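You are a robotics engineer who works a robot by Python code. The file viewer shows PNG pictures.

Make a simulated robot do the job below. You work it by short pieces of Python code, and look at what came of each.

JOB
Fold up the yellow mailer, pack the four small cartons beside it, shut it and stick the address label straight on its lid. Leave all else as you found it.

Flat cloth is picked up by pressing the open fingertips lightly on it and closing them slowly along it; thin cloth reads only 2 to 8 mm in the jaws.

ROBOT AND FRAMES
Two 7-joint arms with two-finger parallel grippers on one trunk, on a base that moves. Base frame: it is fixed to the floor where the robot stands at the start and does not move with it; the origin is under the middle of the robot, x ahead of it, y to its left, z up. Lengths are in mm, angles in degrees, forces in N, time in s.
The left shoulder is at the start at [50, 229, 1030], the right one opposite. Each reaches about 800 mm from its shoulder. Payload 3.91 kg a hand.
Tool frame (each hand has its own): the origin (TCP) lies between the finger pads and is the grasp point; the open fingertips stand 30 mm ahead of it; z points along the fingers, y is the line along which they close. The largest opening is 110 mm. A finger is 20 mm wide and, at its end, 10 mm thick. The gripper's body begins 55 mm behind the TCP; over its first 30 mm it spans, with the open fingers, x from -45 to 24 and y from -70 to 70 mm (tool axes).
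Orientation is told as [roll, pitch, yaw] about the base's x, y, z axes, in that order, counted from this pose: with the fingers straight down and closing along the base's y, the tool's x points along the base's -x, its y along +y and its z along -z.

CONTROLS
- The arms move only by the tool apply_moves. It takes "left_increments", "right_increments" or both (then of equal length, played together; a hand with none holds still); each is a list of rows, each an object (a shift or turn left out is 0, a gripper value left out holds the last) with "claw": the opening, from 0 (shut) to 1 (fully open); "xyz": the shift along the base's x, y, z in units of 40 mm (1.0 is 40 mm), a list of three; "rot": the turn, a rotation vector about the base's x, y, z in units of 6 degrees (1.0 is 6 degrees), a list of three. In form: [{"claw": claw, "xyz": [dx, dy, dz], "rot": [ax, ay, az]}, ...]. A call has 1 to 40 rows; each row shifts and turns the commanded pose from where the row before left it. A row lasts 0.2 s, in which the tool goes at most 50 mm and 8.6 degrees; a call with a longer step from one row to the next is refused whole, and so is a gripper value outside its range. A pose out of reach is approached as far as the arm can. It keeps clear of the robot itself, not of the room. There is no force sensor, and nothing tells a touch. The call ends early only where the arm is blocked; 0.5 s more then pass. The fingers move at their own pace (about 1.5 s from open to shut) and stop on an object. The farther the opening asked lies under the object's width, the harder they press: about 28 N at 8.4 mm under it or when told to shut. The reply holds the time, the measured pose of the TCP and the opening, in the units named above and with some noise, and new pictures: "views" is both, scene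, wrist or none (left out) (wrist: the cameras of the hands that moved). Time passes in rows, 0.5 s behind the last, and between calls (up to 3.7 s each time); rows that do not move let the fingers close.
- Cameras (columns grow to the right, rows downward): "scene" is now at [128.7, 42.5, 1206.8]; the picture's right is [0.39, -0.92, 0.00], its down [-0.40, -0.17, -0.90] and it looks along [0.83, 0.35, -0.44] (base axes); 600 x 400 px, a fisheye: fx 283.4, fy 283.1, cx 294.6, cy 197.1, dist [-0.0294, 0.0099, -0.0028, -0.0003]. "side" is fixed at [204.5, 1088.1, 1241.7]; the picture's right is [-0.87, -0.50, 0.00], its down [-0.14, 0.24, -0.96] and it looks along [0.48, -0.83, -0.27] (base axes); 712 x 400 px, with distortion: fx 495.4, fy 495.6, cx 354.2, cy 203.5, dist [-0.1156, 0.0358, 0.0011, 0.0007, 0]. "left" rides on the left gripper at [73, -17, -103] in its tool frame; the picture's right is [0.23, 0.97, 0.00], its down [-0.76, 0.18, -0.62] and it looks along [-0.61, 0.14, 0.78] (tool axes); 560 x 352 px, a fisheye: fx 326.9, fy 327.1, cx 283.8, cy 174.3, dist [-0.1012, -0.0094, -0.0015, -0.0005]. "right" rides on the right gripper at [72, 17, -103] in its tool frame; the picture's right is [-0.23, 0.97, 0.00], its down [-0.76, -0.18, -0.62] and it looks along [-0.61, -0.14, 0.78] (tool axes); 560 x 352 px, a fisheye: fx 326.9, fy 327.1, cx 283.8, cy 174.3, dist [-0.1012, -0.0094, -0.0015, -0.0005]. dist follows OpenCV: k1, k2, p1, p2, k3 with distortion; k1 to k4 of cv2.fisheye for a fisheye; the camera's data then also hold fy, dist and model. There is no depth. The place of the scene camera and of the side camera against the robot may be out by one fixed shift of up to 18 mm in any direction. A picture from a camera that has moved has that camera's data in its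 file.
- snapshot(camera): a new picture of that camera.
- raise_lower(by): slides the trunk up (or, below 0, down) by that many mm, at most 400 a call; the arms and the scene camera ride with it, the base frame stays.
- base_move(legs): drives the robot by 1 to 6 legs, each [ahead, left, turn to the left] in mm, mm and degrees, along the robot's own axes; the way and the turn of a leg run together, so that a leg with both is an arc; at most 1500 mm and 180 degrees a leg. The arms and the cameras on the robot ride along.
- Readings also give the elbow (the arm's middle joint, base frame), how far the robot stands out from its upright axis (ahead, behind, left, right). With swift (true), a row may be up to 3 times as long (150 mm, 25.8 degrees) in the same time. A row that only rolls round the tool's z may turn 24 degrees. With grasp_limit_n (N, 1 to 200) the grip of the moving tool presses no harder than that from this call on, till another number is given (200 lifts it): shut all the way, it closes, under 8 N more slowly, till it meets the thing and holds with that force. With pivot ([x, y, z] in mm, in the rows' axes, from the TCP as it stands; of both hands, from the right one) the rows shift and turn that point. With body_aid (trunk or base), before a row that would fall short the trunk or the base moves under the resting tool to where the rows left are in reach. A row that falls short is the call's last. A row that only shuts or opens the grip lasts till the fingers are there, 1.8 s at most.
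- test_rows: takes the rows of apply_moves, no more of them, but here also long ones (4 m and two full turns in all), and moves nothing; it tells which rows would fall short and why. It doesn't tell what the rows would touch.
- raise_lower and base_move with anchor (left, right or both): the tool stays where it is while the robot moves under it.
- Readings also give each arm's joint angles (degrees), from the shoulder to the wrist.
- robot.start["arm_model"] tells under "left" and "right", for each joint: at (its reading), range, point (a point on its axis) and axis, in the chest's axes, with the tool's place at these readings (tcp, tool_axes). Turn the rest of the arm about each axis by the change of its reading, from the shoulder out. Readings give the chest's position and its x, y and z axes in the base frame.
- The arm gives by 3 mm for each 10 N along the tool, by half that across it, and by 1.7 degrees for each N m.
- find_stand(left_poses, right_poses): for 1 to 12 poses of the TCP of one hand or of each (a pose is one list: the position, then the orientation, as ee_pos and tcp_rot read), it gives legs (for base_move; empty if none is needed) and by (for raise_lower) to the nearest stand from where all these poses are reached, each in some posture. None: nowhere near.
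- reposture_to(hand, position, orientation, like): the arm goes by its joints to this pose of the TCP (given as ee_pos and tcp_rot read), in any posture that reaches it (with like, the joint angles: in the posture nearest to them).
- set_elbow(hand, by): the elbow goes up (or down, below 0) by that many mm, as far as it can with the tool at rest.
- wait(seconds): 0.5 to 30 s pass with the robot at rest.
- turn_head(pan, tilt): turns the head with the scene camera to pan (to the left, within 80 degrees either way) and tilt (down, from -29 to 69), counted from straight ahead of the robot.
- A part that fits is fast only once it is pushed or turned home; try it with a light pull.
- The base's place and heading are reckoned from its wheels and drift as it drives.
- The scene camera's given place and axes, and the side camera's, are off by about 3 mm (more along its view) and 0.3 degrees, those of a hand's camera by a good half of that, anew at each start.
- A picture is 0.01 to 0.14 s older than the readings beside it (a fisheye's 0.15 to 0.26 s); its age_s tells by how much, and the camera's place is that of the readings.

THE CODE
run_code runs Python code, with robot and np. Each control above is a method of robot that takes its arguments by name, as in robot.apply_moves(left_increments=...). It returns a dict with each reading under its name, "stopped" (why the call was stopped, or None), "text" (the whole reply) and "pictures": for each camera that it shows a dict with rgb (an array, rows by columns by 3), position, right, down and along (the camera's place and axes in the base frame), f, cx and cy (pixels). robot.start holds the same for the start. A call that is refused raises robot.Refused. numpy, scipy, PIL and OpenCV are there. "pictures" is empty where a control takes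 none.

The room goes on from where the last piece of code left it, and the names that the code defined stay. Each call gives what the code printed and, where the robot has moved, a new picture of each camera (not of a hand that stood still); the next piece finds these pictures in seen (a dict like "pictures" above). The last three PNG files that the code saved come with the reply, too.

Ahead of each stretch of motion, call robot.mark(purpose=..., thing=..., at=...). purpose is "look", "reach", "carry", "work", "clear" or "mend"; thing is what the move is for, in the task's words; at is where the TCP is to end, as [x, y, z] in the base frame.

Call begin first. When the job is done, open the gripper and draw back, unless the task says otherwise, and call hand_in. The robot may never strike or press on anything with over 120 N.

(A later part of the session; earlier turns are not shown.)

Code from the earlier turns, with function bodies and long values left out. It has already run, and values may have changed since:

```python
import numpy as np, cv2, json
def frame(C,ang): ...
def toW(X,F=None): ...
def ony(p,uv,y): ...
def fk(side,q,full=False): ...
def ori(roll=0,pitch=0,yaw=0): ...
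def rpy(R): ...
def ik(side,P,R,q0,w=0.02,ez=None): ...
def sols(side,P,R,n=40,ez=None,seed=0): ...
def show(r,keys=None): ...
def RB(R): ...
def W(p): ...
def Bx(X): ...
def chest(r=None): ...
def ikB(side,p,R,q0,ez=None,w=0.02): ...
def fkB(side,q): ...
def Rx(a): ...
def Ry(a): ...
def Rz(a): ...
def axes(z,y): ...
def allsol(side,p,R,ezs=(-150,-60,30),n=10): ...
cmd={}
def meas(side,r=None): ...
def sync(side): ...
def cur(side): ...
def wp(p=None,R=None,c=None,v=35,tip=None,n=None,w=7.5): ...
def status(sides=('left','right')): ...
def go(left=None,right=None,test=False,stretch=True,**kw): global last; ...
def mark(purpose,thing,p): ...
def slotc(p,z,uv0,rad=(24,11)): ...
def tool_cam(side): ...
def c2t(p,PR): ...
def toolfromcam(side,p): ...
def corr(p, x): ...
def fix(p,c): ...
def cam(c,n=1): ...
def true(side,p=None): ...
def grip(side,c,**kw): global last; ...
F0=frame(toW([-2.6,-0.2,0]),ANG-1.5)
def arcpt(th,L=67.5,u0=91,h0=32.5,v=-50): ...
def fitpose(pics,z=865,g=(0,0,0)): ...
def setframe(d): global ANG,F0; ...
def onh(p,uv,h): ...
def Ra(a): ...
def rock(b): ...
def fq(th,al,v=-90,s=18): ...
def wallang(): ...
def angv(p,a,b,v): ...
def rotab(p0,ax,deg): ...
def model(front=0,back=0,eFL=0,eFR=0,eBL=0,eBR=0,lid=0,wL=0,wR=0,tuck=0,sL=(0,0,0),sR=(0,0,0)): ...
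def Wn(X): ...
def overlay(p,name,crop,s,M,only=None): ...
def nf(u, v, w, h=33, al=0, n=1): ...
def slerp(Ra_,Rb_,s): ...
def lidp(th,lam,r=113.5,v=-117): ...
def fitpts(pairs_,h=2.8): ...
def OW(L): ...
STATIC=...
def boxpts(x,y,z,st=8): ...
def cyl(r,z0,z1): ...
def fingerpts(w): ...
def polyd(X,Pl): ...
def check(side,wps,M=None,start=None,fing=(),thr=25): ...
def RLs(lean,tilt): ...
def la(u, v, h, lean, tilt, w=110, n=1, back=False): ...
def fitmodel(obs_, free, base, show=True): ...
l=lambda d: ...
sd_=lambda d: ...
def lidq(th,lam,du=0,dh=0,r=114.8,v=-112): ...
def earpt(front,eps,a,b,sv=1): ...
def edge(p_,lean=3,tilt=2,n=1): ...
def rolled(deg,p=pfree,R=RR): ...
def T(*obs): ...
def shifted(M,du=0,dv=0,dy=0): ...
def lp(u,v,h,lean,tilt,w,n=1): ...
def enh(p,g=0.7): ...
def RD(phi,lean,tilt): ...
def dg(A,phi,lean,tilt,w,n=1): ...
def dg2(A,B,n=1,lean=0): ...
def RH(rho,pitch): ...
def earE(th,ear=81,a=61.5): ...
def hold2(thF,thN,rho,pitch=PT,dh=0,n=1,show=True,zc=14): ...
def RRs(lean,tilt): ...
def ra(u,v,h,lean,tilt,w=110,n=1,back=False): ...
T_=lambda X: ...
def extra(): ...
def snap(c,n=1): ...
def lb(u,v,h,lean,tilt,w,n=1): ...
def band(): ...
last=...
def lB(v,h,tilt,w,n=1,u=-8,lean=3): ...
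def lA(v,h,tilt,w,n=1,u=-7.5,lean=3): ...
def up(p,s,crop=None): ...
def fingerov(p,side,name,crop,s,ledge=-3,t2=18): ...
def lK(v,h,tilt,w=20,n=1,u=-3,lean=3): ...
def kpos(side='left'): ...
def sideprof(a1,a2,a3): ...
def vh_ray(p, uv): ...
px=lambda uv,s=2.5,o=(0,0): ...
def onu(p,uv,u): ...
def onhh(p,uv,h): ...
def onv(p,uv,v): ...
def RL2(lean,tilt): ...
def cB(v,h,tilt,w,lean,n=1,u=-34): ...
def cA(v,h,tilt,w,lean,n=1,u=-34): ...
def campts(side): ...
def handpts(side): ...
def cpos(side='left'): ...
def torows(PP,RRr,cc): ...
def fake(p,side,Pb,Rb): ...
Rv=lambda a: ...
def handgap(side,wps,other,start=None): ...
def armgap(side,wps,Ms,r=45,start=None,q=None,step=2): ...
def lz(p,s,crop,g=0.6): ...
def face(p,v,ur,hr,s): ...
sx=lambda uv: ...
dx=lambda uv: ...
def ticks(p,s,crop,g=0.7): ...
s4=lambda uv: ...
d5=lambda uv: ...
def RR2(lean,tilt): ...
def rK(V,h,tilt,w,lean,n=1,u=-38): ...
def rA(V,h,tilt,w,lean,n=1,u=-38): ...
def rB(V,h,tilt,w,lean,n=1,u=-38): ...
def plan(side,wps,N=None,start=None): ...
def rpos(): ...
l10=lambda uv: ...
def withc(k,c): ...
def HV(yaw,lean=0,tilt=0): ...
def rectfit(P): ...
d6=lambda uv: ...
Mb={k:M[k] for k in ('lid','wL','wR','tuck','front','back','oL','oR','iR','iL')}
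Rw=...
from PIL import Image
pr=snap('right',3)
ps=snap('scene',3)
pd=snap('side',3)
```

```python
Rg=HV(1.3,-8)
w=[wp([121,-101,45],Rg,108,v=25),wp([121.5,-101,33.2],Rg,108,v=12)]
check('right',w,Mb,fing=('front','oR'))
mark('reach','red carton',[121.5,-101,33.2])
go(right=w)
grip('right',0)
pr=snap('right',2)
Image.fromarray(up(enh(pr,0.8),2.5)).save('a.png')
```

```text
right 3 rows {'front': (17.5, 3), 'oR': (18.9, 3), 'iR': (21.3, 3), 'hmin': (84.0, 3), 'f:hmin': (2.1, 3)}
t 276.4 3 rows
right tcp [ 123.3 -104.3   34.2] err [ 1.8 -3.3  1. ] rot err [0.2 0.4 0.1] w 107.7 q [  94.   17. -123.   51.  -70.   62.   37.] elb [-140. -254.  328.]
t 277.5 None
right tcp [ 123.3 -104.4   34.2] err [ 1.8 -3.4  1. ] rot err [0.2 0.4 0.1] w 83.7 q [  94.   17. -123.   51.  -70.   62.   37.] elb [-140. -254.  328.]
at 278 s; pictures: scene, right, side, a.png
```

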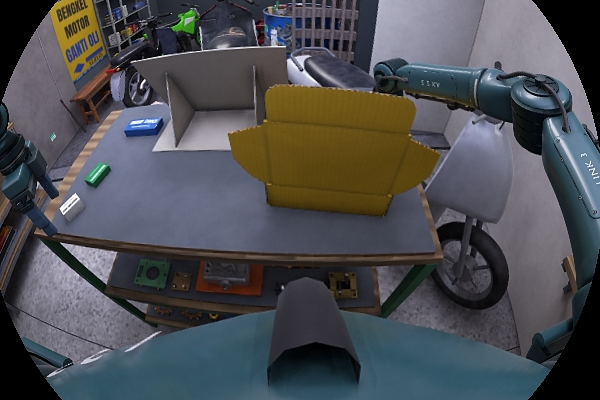

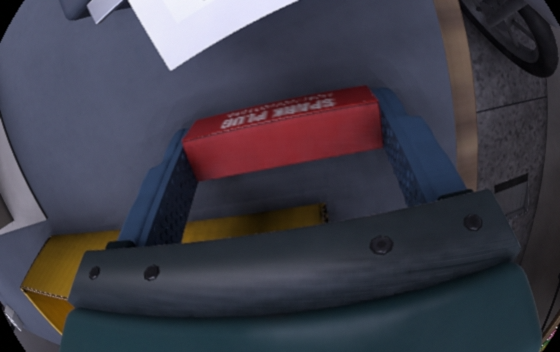

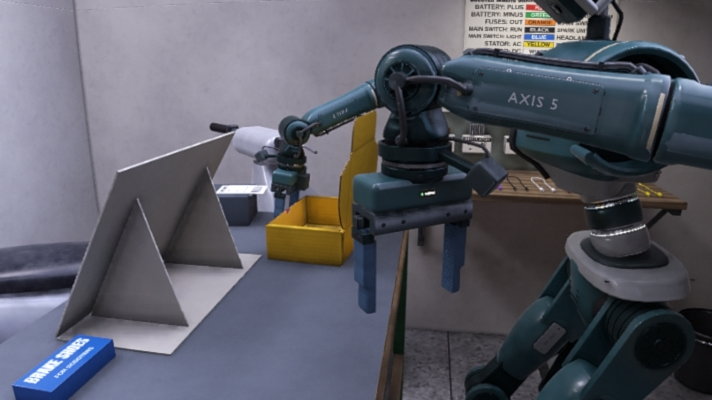

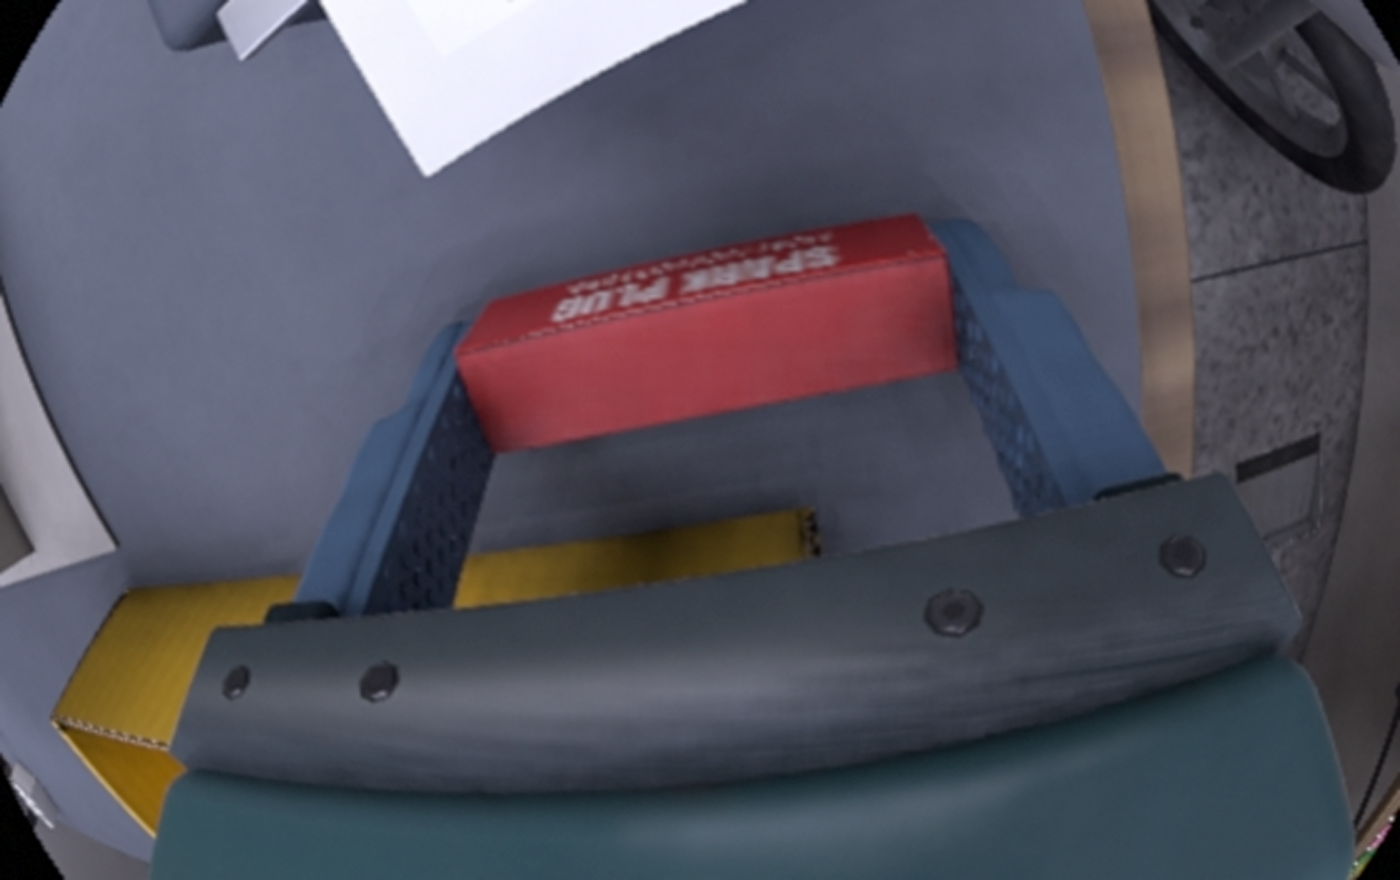

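```python
Rg=HV(1.3,-8)
w=[wp([118,-100,60],Rg,0,v=18),wp([108,-98,118],HV(8,-8),0,v=25)]
check('right',w,Mb,fing=('front','oR'))
mark('carry','red carton',[2,-76,35.3])
go(right=w)
pr=snap('right',2)
Image.fromarray(up(enh(pr,0.8),2.5)).save('a.png')
```

```text
right 4 rows {'front': (17.5, 0), 'oR': (18.9, 0), 'iR': (21.3, 0), 'hmin': (84.0, 0), 'f:hmin': (2.1, 0)}
t 278.8 4 rows
right tcp [109.4 -98.9 117.3] err [ 1.4 -0.9 -0.7] rot err [0.1 0.5 0.3] w 83.7 q [ 104.   21. -120.   60.  -70.   69.   33.] elb [-151. -277.  374.]
at 279 s; pictures: scene, right, side, a.png
```

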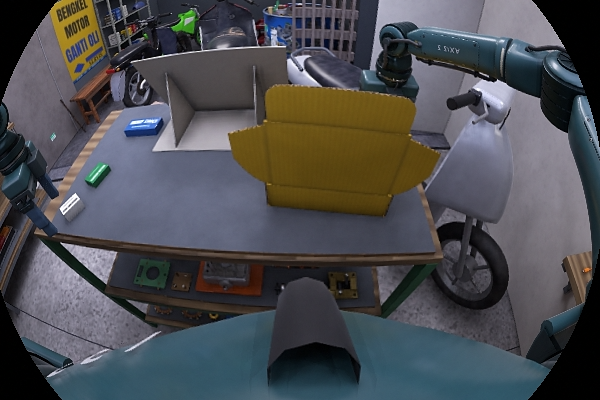

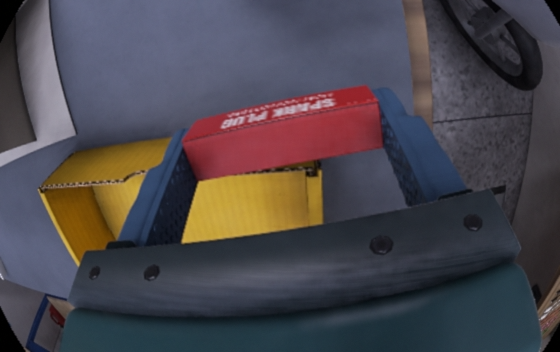

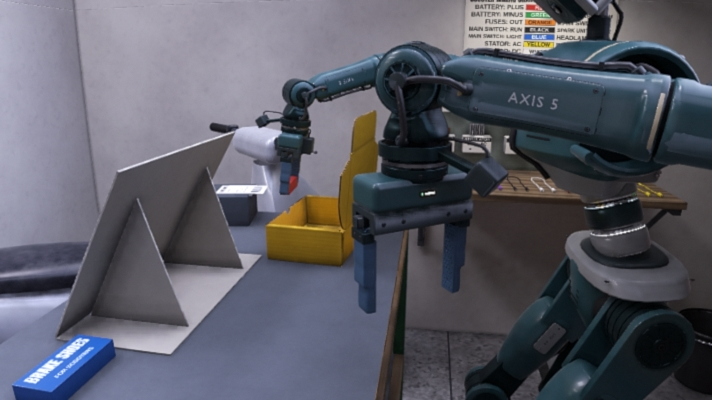

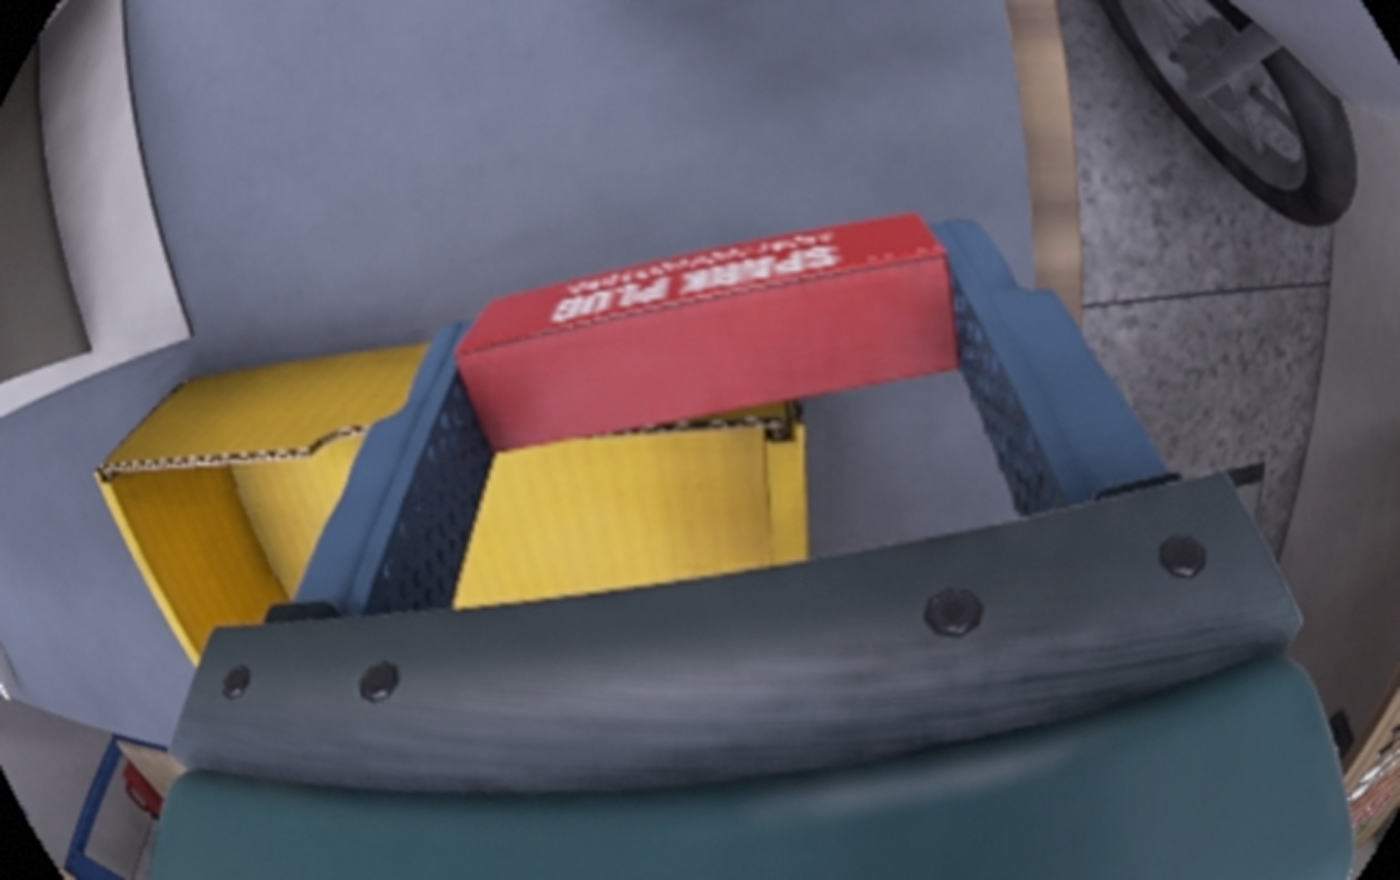

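```python
w=[wp([62,-87,130],HV(48,-8),0),wp([12,-77,118],HV(86,-8),0),wp([4,-76,78],HV(90,-8),0,v=25),wp([3.5,-76,48],HV(90,-8),0,v=20),wp([3.5,-76,35.8],HV(90,-8),0,v=9)]
check('right',w,Mb,fing=('front','back','iR','lid'),thr=40)
armgap('right',w,Mb,50)
go(right=w,test=True);
```

```text
right 15 rows {'lid': (11.7, 15), 'wR': (11.6, 15), 'tuck': (22.6, 11), 'front': (16.8, 15), 'f:front': (25.0, 2), 'back': (19.8, 15), 'oR': (15.5, 15), 'iR': (14.9, 15), 'f:iR': (17.7, 15), 'hmin': (86.6, 15), 'f:hmin': (4.7, 15)}
forearm {'lid': (26.0, 15), 'wR': (24.2, 15), 'tuck': (24.9, 15)} q end [  96.   31. -116.   85.  -78.   61.  -33.]
15 rows; every row is in reach
at 279 s; pictures: scene, side
```

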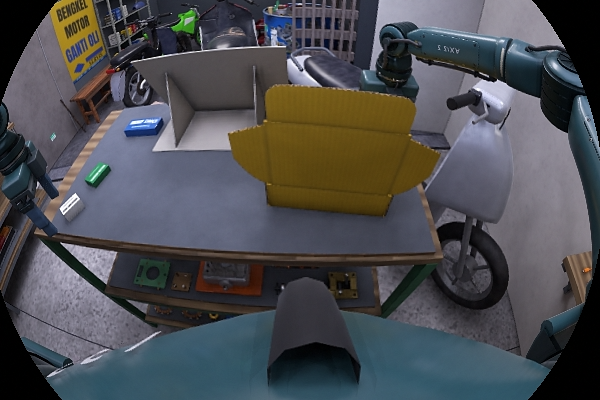

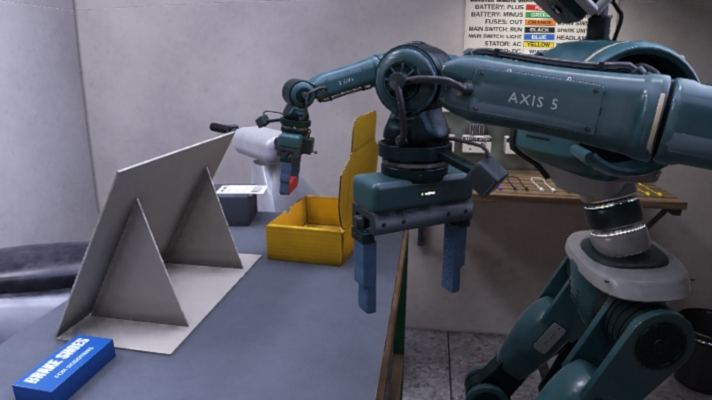

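```python
mark('carry','red carton',[3.5,-76,35.8])
go(right=w)
pr=snap('right',2)
Image.fromarray(up(enh(pr,0.8),2.5)).save('a.png')
```

```text
t 282.3 15 rows
right tcp [  3.7 -78.2  36.7] err [ 0.2 -2.2  0.9] rot err [-0.4  0.2 -0.1] w 83.7 q [  96.   31. -116.   84.  -78.   62.  -34.] elb [-160. -329.  338.]
at 282 s; pictures: scene, right, side, a.png
```

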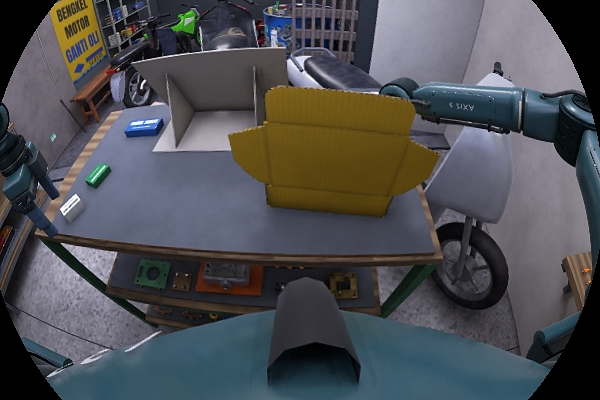

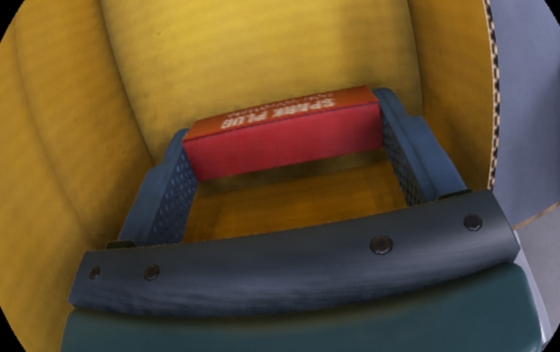

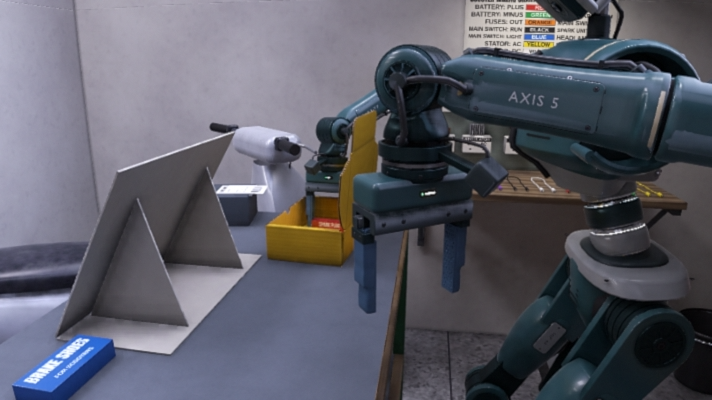

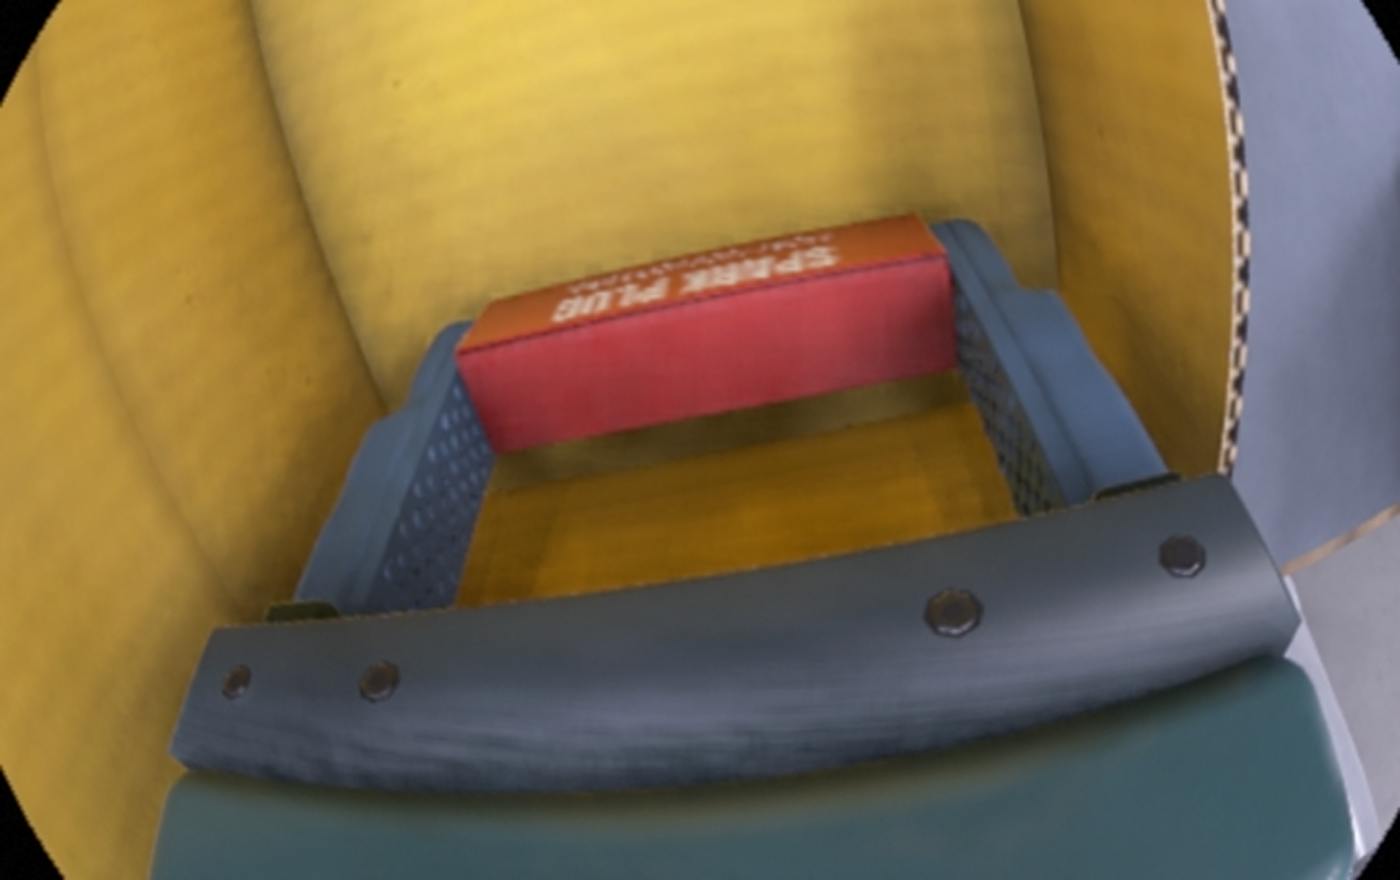

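```python
c_,A_=chest(); print('chest box',Bx(c_),np.degrees(np.arctan2(*(F0[1]@A_[:,0])[[1,0]])))
FAKE=None
def chest(r=None):
    if FAKE is not None and r is None: return W(np.array([FAKE[0],FAKE[1],FAKE[3]],float)),RB(Rz(FAKE[2]))
    r=r or last; return np.array(r['chest position']),np.array(r['chest axes']).T
for side,sg in (('right',-1),('left',1)):
    for lean in (-45,-60):
        R_=HV(-45*sg,lean)
        for tip in ([-85,152*sg,150],[-30,100*sg,150],[15,103*sg,92]):
            p_=np.array(tip)-R_@[0,0,30]
            print(side,lean,tip); allsol(side,p_,R_,ezs=(-60,),n=8)
```

```text
chest box [-529.4   -1.6  317.7] 7.812782568546987
right -45 [-85, -152, 150]
   ez -60 [  28.7   77.1  -27.5  137.8 -109.9   56.5   19.2] elb [-355.3 -511.8  257.7]
   ez -60 [  28.7   77.1  -27.5  137.8   70.1  -56.5 -160.8] elb [-355.3 -511.8  257.7]
right -45 [-30, -100, 150]
   ez -60 [  62.5   64.7  -61.2  126.8 -114.8   58.    25.1] elb [-276.8 -473.4  257.7]
   ez -60 [  62.5   64.7  -61.2  126.8   65.2  -57.9 -154.9] elb [-276.8 -473.4  257.7]
right -45 [15, -103, 92]
   ez -60 [  66.7   61.8  -75.6  115.2 -117.1   45.8   21. ] elb [-262.1 -462.7  257.7]
   ez -60 [  66.7   61.8  -75.6  115.2   62.8  -45.8 -158.9] elb [-262.1 -462.7  257.7]
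right -60 [-85, -152, 150]
right -60 [-30, -100, 150]
   ez -60 [  53.2   72.   -62.1  130.9 -131.3   36.1   33.2] elb [-314.6 -495.4  257.7]
   ez -60 [  53.2   72.   -62.2  130.9   48.6  -36.1 -146.8] elb [-314.6 -495.4  257.7]
right -60 [15, -103, 92]
   ez -60 [  62.9   67.3  -81.3  117.9 -137.6   24.3   35.5] elb [-287.9 -480.6  257.7]
   ez -60 [  62.9   67.3  -81.4  117.9   42.4  -24.2 -144.4] elb [-287.9 -480.6  257.7]
left -45 [-85, 152, 150]
   ez -60 [  69.    56.5  -68.3  124.9 -108.1   55.9   15.3] elb [-369.6  502.   257.7]
   ez -60 [  69.    56.5  -68.3  124.9   71.9  -55.9 -164.7] elb [-369.6  502.   257.7]
left -45 [-30, 100, 150]
   ez -60 [  74.3   42.3  -73.4  112.6 -111.2   56.4   17.9] elb [-305.   456.7  257.8]
   ez -60 [  74.3   42.3  -73.4  112.6   68.8  -56.4 -162.1] elb [-305.   456.7  257.8]
left -45 [15, 103, 92]
   ez -60 [  75.9   38.6  -84.3  100.1 -109.7   44.4   11.9] elb [-289.8  441.7  257.8]
   ez -60 [  75.9   38.6  -84.3  100.1   70.3  -44.4 -168.1] elb [-289.8  441.7  257.8]
left -60 [-85, 152, 150]
   ez -60 [  64.5   64.4  -73.7  128.3 -118.    32.5   17.8] elb [-409.9  519.6  257.7]
   ez -60 [  64.5   64.4  -73.7  128.3   62.   -32.6 -162.2] elb [-409.9  519.6  257.7]
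left -60 [-30, 100, 150]
   ez -60 [  73.    49.7  -81.2  117.4 -123.6   33.9   25.6] elb [-336.2  481.7  257.7]
   ez -60 [  73.    49.7  -81.2  117.4   56.4  -33.9 -154.4] elb [-336.2  481.7  257.8]
left -60 [15, 103, 92]
   ez -60 [  75.5   44.1  -92.7  103.7 -123.1   21.6   22.7] elb [-311.5  462.4  257.7]
   ez -60 [  75.5   44.1  -92.7  103.7   56.9  -21.6 -157.3] elb [-311.5  462.4  257.8]
at 282 s; pictures: none, as the robot has not moved
```

```python
pd=snap('side',3); ps=snap('scene',3)
Image.fromarray(ticks(pd,4,(380,120,712,400))).save('a.png')
Image.fromarray(ticks(ps,4,(400,100,600,400))).save('b.png')
print(Bx(pd['position']),Bx(ps['position']))
```

```text
[-319.9  942.1  379.7] [-413.6   13.8  452.1]
at 282 s; pictures: a.png, b.png
```

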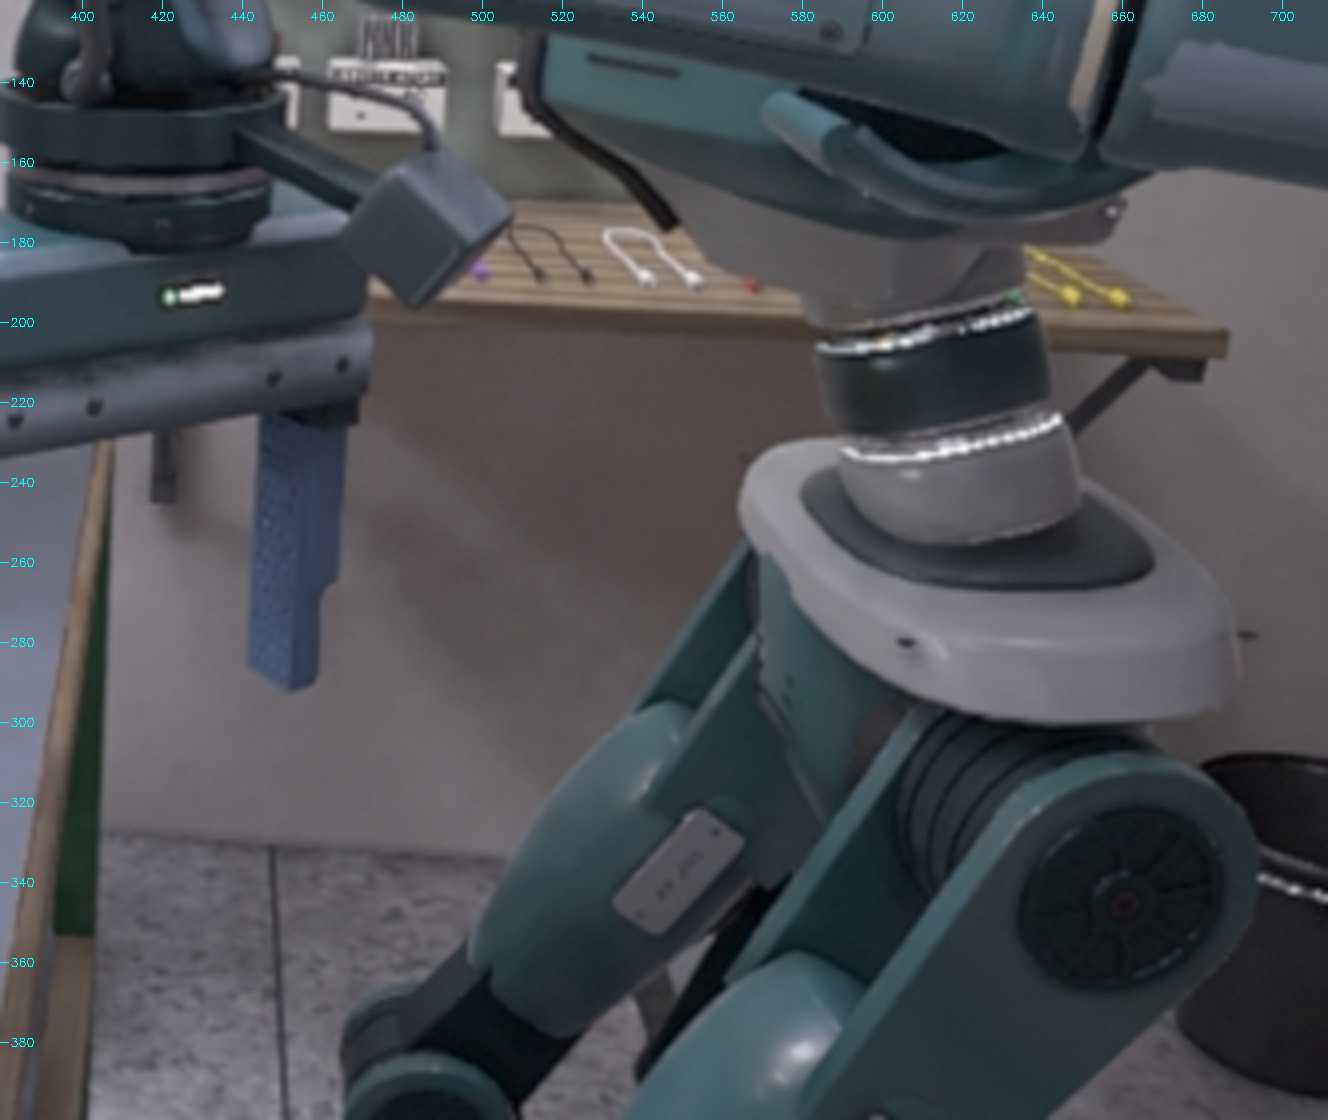

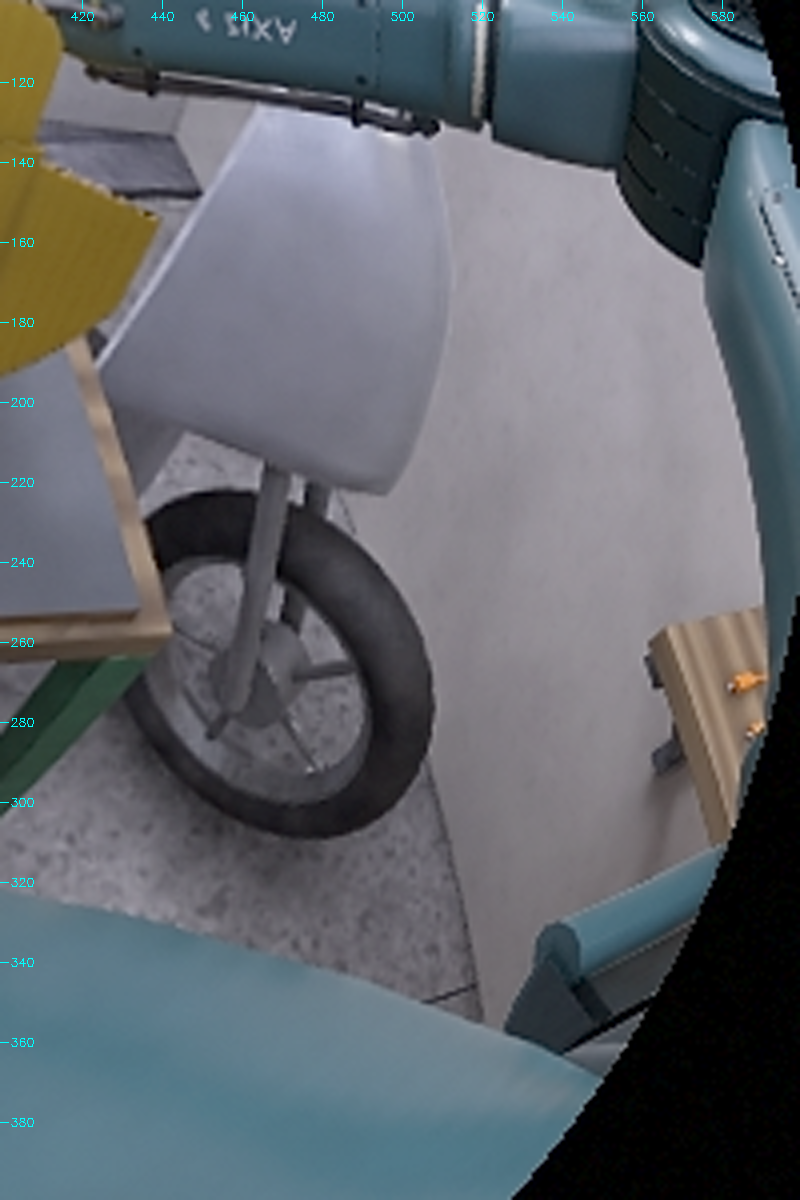

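```python
print('wall',onhh(pd,(410,329),-862),onhh(pd,(500,334),-862),onhh(ps,(508,292),-862),onhh(ps,(519,350),-862))
for h in (0,-50,-100): print(h,'shelf front',onhh(pd,(475,195),h),onhh(pd,(686,202),h),'back',onhh(pd,(510,170),h),'scene corner',onhh(ps,(566,256),h))
def tryq(side,p,R,q0,ez=None):
    q,e=ikB(side,np.array(p,float),R,q0,ez=ez); pts=fkB(side,q)[2]
    X=np.linspace(pts[3],pts[5],25); g={k:round(float(polyd(X,Mb[k]).min()-50)) for k in ('wL','tuck','lid')}; g['sign']=round(float(polyd(X,Bx(STATIC['signboard'])).min()-50))
    print(np.round(p),'err',round(e,1),'q',np.round(q),'elb',np.round(pts[3]),g); return q
qL=np.array(last['left_joint angles'],float)
for st in ([-550,200,-40,317],[-545,230,-30,317],[-550,260,-25,317]):
    FAKE=st; print('stand',st,'shoulder',fkB('left',qL)[2][1])
    q=tryq('left',[152,542,40],HV(95,0),qL,ez=0)
    q=tryq('left',[0,300,140],HV(45,0),q,ez=0)
    q=tryq('left',[-11,58,38],HV(0,0),q,ez=0)
    q=tryq('left',[-48,594,35],HV(79,0),q,ez=0)
    q=tryq('left',[3,0,35],HV(90,0),q,ez=0)
    q=tryq('left',[-168,604,45],HV(65,0),q,ez=0)
    q=tryq('left',[3,-42,45],HV(90,0),q,ez=0)
FAKE=None
```

```text
wall [  -36.3 -1183.5  -862. ] [ -463.5 -1239.3  -862. ] [  125.9 -1187.4  -862. ] [ -243.2 -1213.5  -862. ]
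0 shelf front [-304.5 -523.7    0. ] [-925.2 -612.1    0. ] back [-421.9 -927.3    0. ] scene corner [-139.  -661.8    0. ]
-50 shelf front [-302.4 -716.7  -50. ] [-1004.9  -816.8   -50. ] back [ -435.3 -1173.4   -50. ] scene corner [-108.6 -736.5  -50. ]
-100 shelf front [-300.4 -909.7 -100. ] [-1084.6 -1021.5  -100. ] back [ -448.7 -1419.6  -100. ] scene corner [ -78.3 -811.3 -100. ]
stand [-550, 200, -40, 317] shoulder [-364.5  343.3  317. ]
[152 542  40] err 0.0 q [  87.   87. -107.   55.  102.  -74.  -78.] elb [-138.  555.  309.] {'wL': 351, 'tuck': 405, 'lid': 403, 'sign': 20}
[  0 300 140] err 0.0 q [ 96.  89. -94. 114.  91. -92. -70.] elb [-145.  563.  319.] {'wL': 163, 'tuck': 180, 'lid': 192, 'sign': 95}
[-11  58  38] err 0.0 q [  91.   43. -108.   89.   91.  -73.  -95.] elb [-54. 342. 317.] {'wL': 24, 'tuck': 18, 'lid': 22, 'sign': 105}
[-48 594  35] err 0.0 q [  88.  127. -106.  102.   87.  -72.  -85.] elb [-328.  652.  317.] {'wL': 383, 'tuck': 446, 'lid': 441, 'sign': 142}
[ 3  0 35] err 0.0 q [  91.   32. -110.   74.   97.  -72.   -9.] elb [-61. 279. 317.] {'wL': 31, 'tuck': 16, 'lid': 28, 'sign': 106}
[-168  604   45] err 2.2 q [  78.  147. -107.  120.   87.  -65. -103.] elb [-433.  642.  365.] {'wL': 400, 'tuck': 460, 'lid': 455, 'sign': 246}
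[  3 -42  45] err 0.0 q [  91.   24. -109.   64.  100.  -74.  -11.] elb [-72. 237. 317.] {'wL': 33, 'tuck': 3, 'lid': 28, 'sign': 122}
stand [-545, 230, -30, 317] shoulder [-387.2  403.3  317. ]
[152 542  40] err 0.0 q [  92.   69. -115.   53.  105.  -73.  -73.] elb [-134.  583.  314.] {'wL': 367, 'tuck': 423, 'lid': 420, 'sign': 23}
[  0 300 140] err 0.0 q [ 90.  67. -88. 106.  91. -92. -66.] elb [-127.  572.  318.] {'wL': 163, 'tuck': 180, 'lid': 192, 'sign': 95}
[-11  58  38] err 0.0 q [  91.   21. -109.   72.   97.  -72. -101.] elb [-84. 336. 316.] {'wL': 20, 'tuck': 12, 'lid': 17, 'sign': 108}
[-48 594  35] err 0.0 q [  87.  110. -105.  106.   86.  -72.  -74.] elb [-312.  705.  317.] {'wL': 383, 'tuck': 446, 'lid': 441, 'sign': 142}
[ 3  0 35] err 0.0 q [  91.    7. -116.   51.  108.  -71.  -19.] elb [-110.  264.  316.] {'wL': 17, 'tuck': -5, 'lid': 13, 'sign': 119}
[-168  604   45] err 0.0 q [  88.  133. -107.  127.   80.  -75.  -90.] elb [-437.  710.  317.] {'wL': 401, 'tuck': 461, 'lid': 456, 'sign': 249}
[  3 -42  45] err 0.1 q [  92.   -6. -127.   32.  124.  -73.  -28.] elb [-147.  207.  314.] {'wL': 19, 'tuck': -39, 'lid': 8, 'sign': 146}
stand [-550, 260, -25, 317] shoulder [-407.9  446.4  317. ]
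[152 542  40] err 0.0 q [  92.   56. -117.   47.  108.  -72.  -72.] elb [-133.  590.  314.] {'wL': 371, 'tuck': 427, 'lid': 424, 'sign': 24}
[  0 300 140] err 0.0 q [ 90.  53. -88.  97.  90. -92. -66.] elb [-124.  573.  318.] {'wL': 163, 'tuck': 180, 'lid': 192, 'sign': 95}
[-11  58  38] err 0.0 q [  91.    5. -114.   54.  105.  -72. -109.] elb [-123.  323.  316.] {'wL': 13, 'tuck': 4, 'lid': 10, 'sign': 110}
[-48 594  35] err 0.0 q [  83.   98. -101.  106.   86.  -73.  -67.] elb [-297.  736.  316.] {'wL': 383, 'tuck': 446, 'lid': 441, 'sign': 142}
[ 3  0 35] err 2.7 q [  87.  -18. -147.   15.  145.  -75.  -38.] elb [-190.  227.  287.] {'wL': -7, 'tuck': -44, 'lid': -14, 'sign': 128}
[-168  604   45] err 0.0 q [  88.  120. -107.  129.   79.  -75.  -79.] elb [-413.  757.  317.] {'wL': 401, 'tuck': 461, 'lid': 456, 'sign': 249}
[  3 -42  45] err 23.5 q [ 82. -21. -99.   8.  95. -78. -36.] elb [-209.  211.  276.] {'wL': 3, 'tuck': -47, 'lid': -15, 'sign': 154}
at 282 s; pictures: none, as the robot has not moved
```

```python
st=[cmd['right'][0],cmd['right'][1],95.]
wr=[wp([4,-76,70],HV(90,-8),95,v=20),wp([8,-82,122],HV(90,-10),95,v=30),wp([5,-170,160],HV(75,-22),60),wp([-25,-250,185],HV(58,-35),20),wp([-70,-275,195],HV(50,-42),0)]
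check('right',wr,Mb,start=st,fing=('front','back','iR','oR','lid','wR'),thr=40)
armgap('right',wr,Mb,50,start=st)
wl=[wp([-200,560,150],HV(90),85),wp([-170,600,112],HV(65),85,v=25)]
go(left=wl,right=wr,test=True);
```

```text
right 11 rows {'lid': (11.7, 0), 'f:lid': (15.3, 0), 'wR': (11.6, 0), 'f:wR': (19.3, 0), 'tuck': (21.2, 3), 'front': (16.8, 0), 'f:front': (5.9, 0), 'back': (19.8, 0), 'f:back': (13.5, 0), 'oR': (15.5, 0), 'f:oR': (22.7, 0), 'iR': (14.9, 0), 'f:iR': (17.7, 0), 'hmin': (86.6, 0), 'f:hmin': (4.7, 0)}
forearm {'lid': (25.9, 0), 'wR': (24.1, 0), 'tuck': (24.9, 0)} q end [ 111.   94. -107.  121.  -77.   54.  -18.]
11 rows; every row is in reach
at 282 s; pictures: scene, side
```

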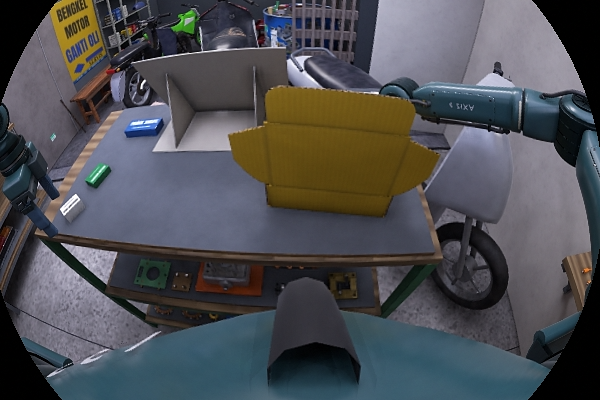

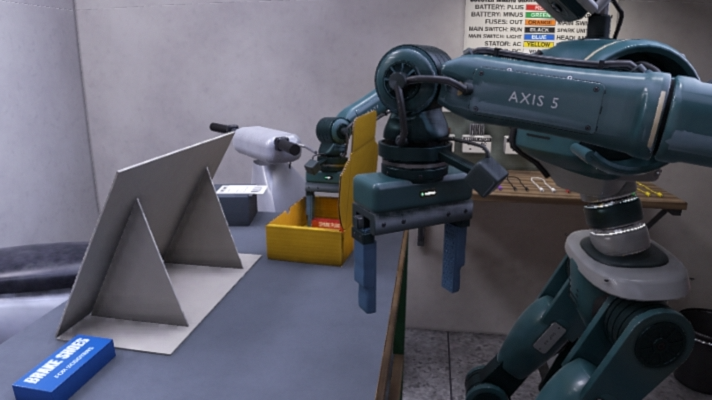

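```python
mark('clear','red carton',[-70,-275,195])
grip('right',93)
wr[0]['c']=93; wr[1]['c']=93
mark('reach','white carton',[-170,600,112])
go(left=wl,right=wr)
pl_=snap('left',3); pr=snap('right',2)
Image.fromarray(up(enh(pl_,0.8),2.5)).save('a.png')
Image.fromarray(up(enh(pr,0.8),2.5)).save('b.png')
```

```text
t 282.9 None
right tcp [  3.8 -78.2  36.7] err [ 0.3 -2.2  0.9] rot err [-0.4  0.2  0.4] w 93.1 q [  96.   31. -116.   84.  -78.   62.  -34.] elb [-160. -329.  338.]
t 285.8 11 rows
left tcp [-170.4  599.   106.4] err [-0.4 -1.  -5.6] rot err [0.2 0.4 0.3] w 84.8 q [  72.   76.  -72.   77.   86.  -91. -123.] elb [-462.  539.  296.]
right tcp [ -68.8 -276.6  196.3] err [ 1.2 -1.6  1.3] rot err [-0.3  0.3  0.4] w 0.0 q [ 110.   94. -105.  121.  -76.   55.  -19.] elb [-405. -533.  313.]
at 286 s; pictures: scene, right, left, side, a.png, b.png
```

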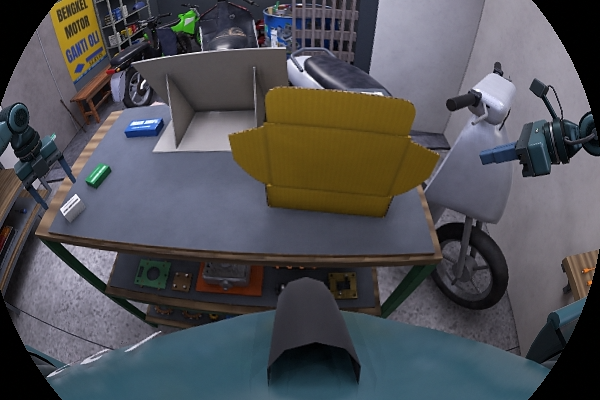

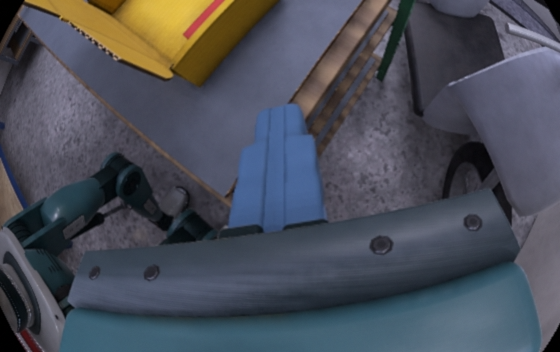

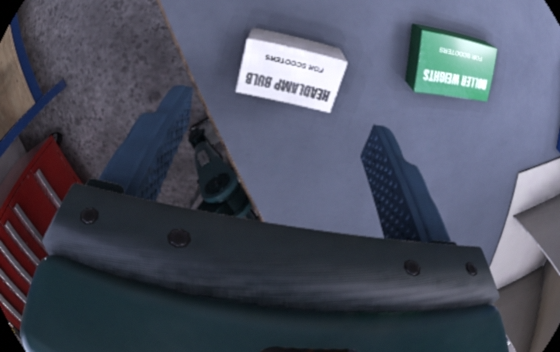

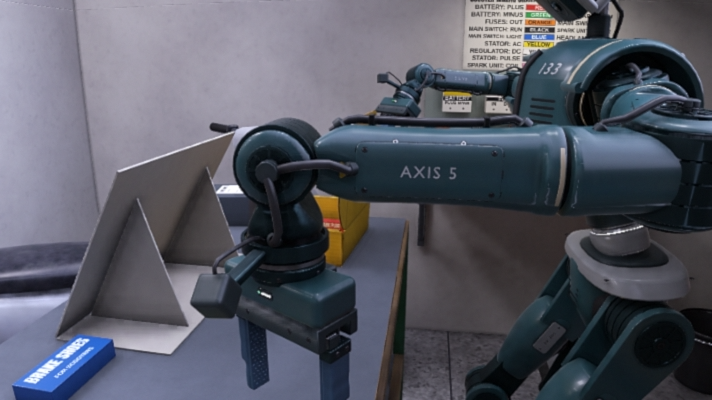

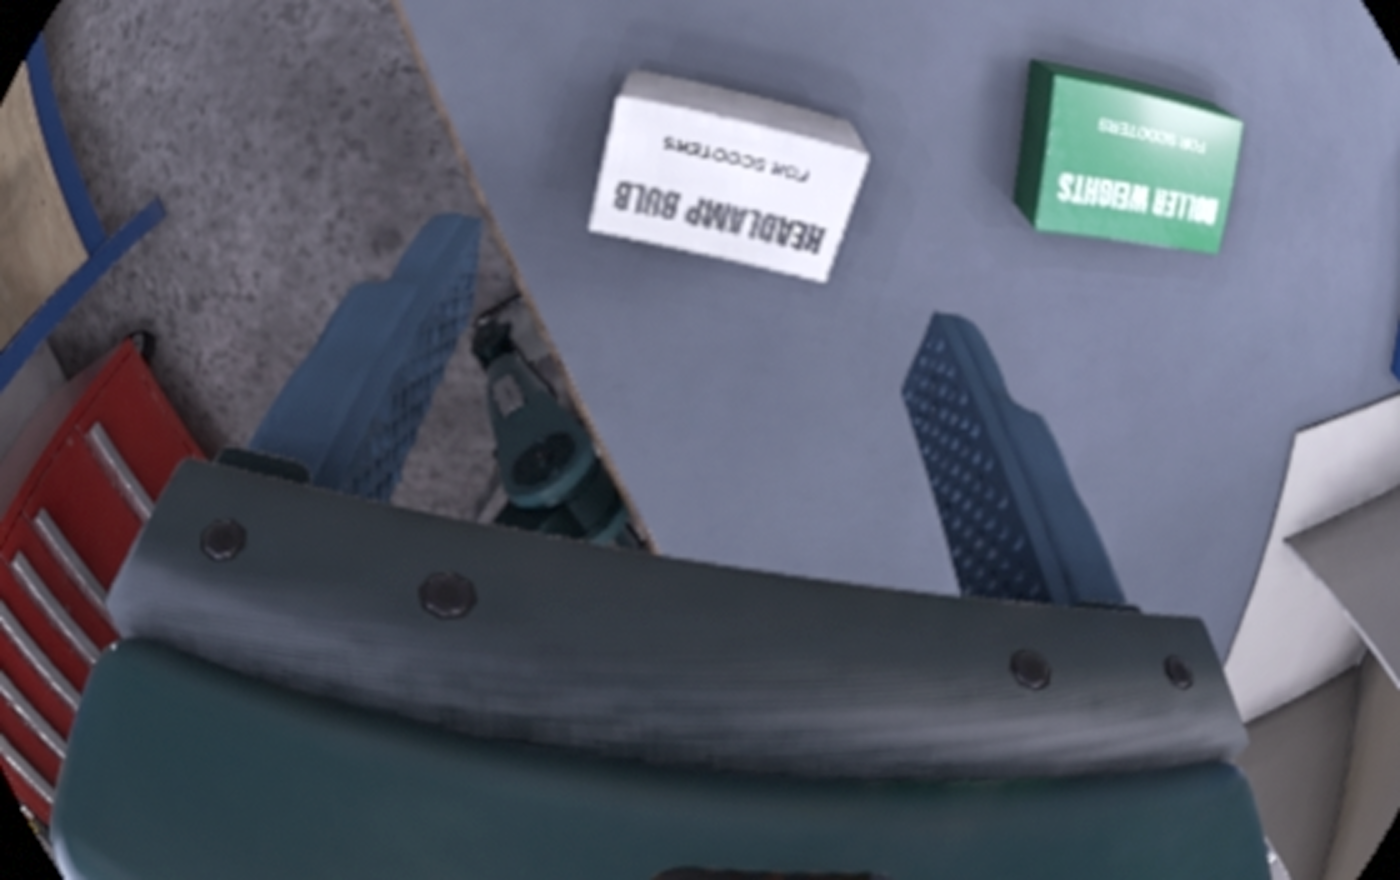

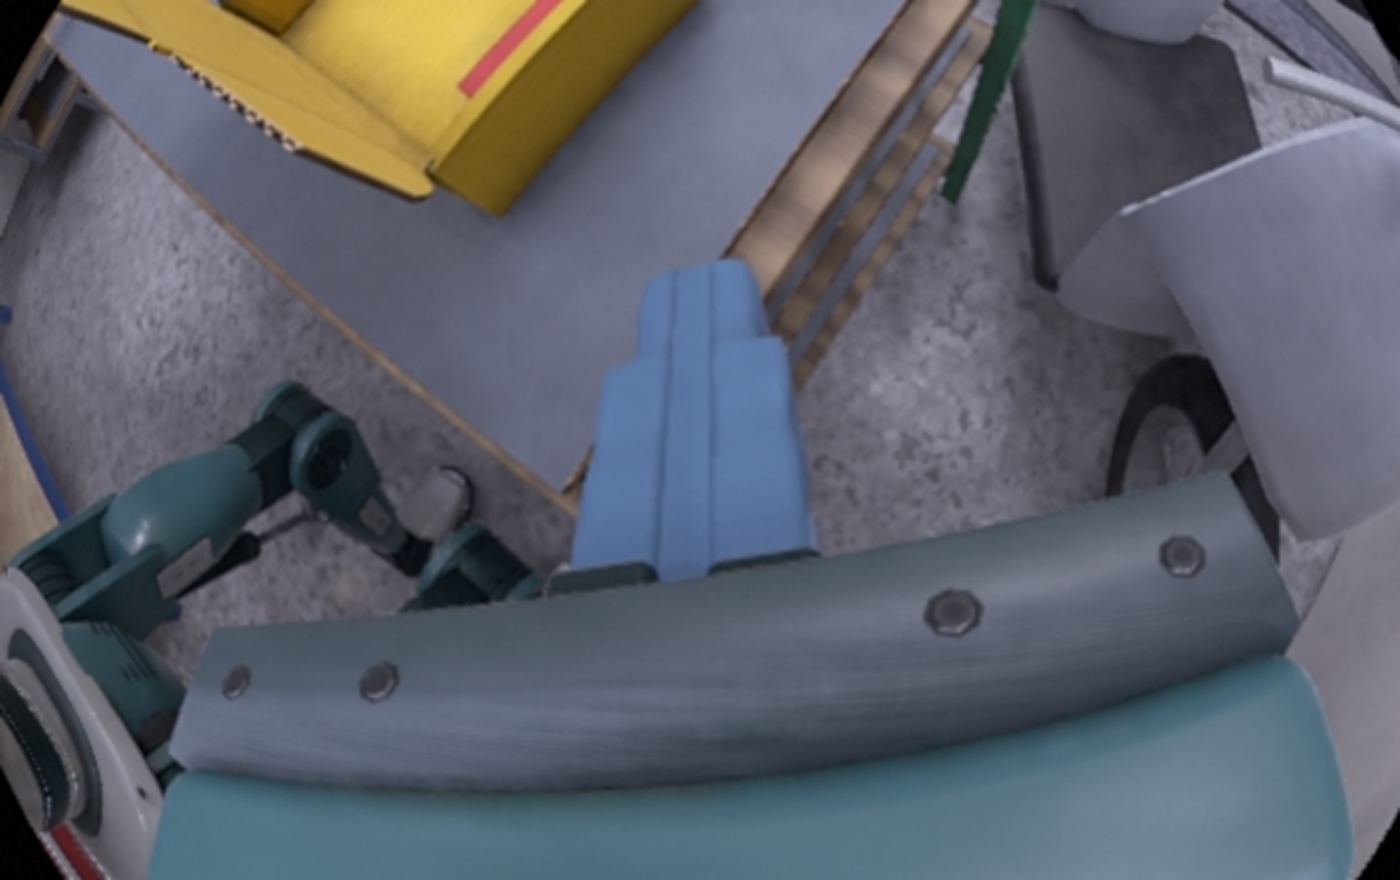

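```python
plW=pl_
for h in (34,36,38): pw=rectfit([onhh(plW,px(uv),h) for uv in [(616,95),(869,153),(827,282),(588,230)]])
print('white bottom edge',onhh(plW,px((630,70)),1),onhh(plW,px((852,121)),1))
for h in (19,21,23): pg=rectfit([onhh(plW,px(uv),h) for uv in [(1054,72),(1243,122),(1218,253),(1035,229)]])
print('green bottom',onhh(plW,px((1031,60)),1),onhh(plW,px((1015,203)),1))
print([np.round(onhh(plW,px(uv),21),1) for uv in [(1054,72),(1243,122),(1218,253),(1035,229)]])
print([np.round(onhh(plW,px(uv),36),1) for uv in [(616,95),(869,153),(827,282),(588,230)]])
print('red top edge',onhh(pr,px((458,88)),24),onhh(pr,px((535,0)),24))
```

```text
centre [-166.   605.4   34. ] sides 58.9 35.0 azimuths -25.0 -114.6
centre [-165.9  606.1   36. ] sides 58.2 34.6 azimuths -25.0 -114.6
centre [-165.8  606.9   38. ] sides 57.5 34.2 azimuths -25.0 -114.6
white bottom edge [-185.7  632.5    1. ] [-131.1  607.3    1. ]
centre [-48.5 592.5  19. ] sides 68.2 45.7 azimuths -11.5 -100.8
centre [-49.6 593.3  21. ] sides 67.5 45.2 azimuths -11.5 -100.8
centre [-50.7 594.2  23. ] sides 66.8 44.7 azimuths -11.5 -100.8
green bottom [-77.4 621.1   1. ] [-85.9 576.8   1. ]
[array([-78.5, 622.5,  21. ]), array([-12.2, 608.6,  21. ]), array([-20.9, 564.7,  21. ]), array([-86.9, 577.6,  21. ])]
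[array([-185.,  634.,   36.]), array([-132.4,  609.7,   36. ]), array([-146.7,  577.9,   36. ]), array([-199.6,  602.9,   36. ])]
red top edge [-39.1 -62.7  24. ] [ 16.6 -59.6  24. ]
at 286 s; pictures: none, as the robot has not moved
```

```python
Rw=HV(65.2)
mark('reach','white carton',[-166,606,38])
go(left=[wp([-166,607,62],Rw,80,v=28),wp([-165.6,607,43.5],Rw,80,v=15)])
grip('left',0)
plW2=snap('left',2)
Image.fromarray(up(enh(plW2,0.8),2.5)).save('a.png')
wl=[wp([-168,603,80],Rw,0,v=22),wp([-195,540,135],HV(95),0),wp([-235,435,150],HV(135),0)]
go(left=wl,test=True);
```

```text
t 287.0 4 rows
left tcp [-166.2  604.6   38.8] err [-0.6 -2.4 -4.7] rot err [-0.   0.4  0.1] w 80.1 q [  70.   74.  -80.   72.   87.  -80. -124.] elb [-453.  536.  282.]
t 288.2 None
left tcp [-165.8  605.7   38. ] err [-0.2 -1.3 -5.5] rot err [0.1 0.3 0.2] w 58.2 q [  70.   74.  -80.   72.   87.  -80. -124.] elb [-453.  536.  282.]
11 rows; every row is in reach
at 288 s; pictures: scene, left, side, a.png
```

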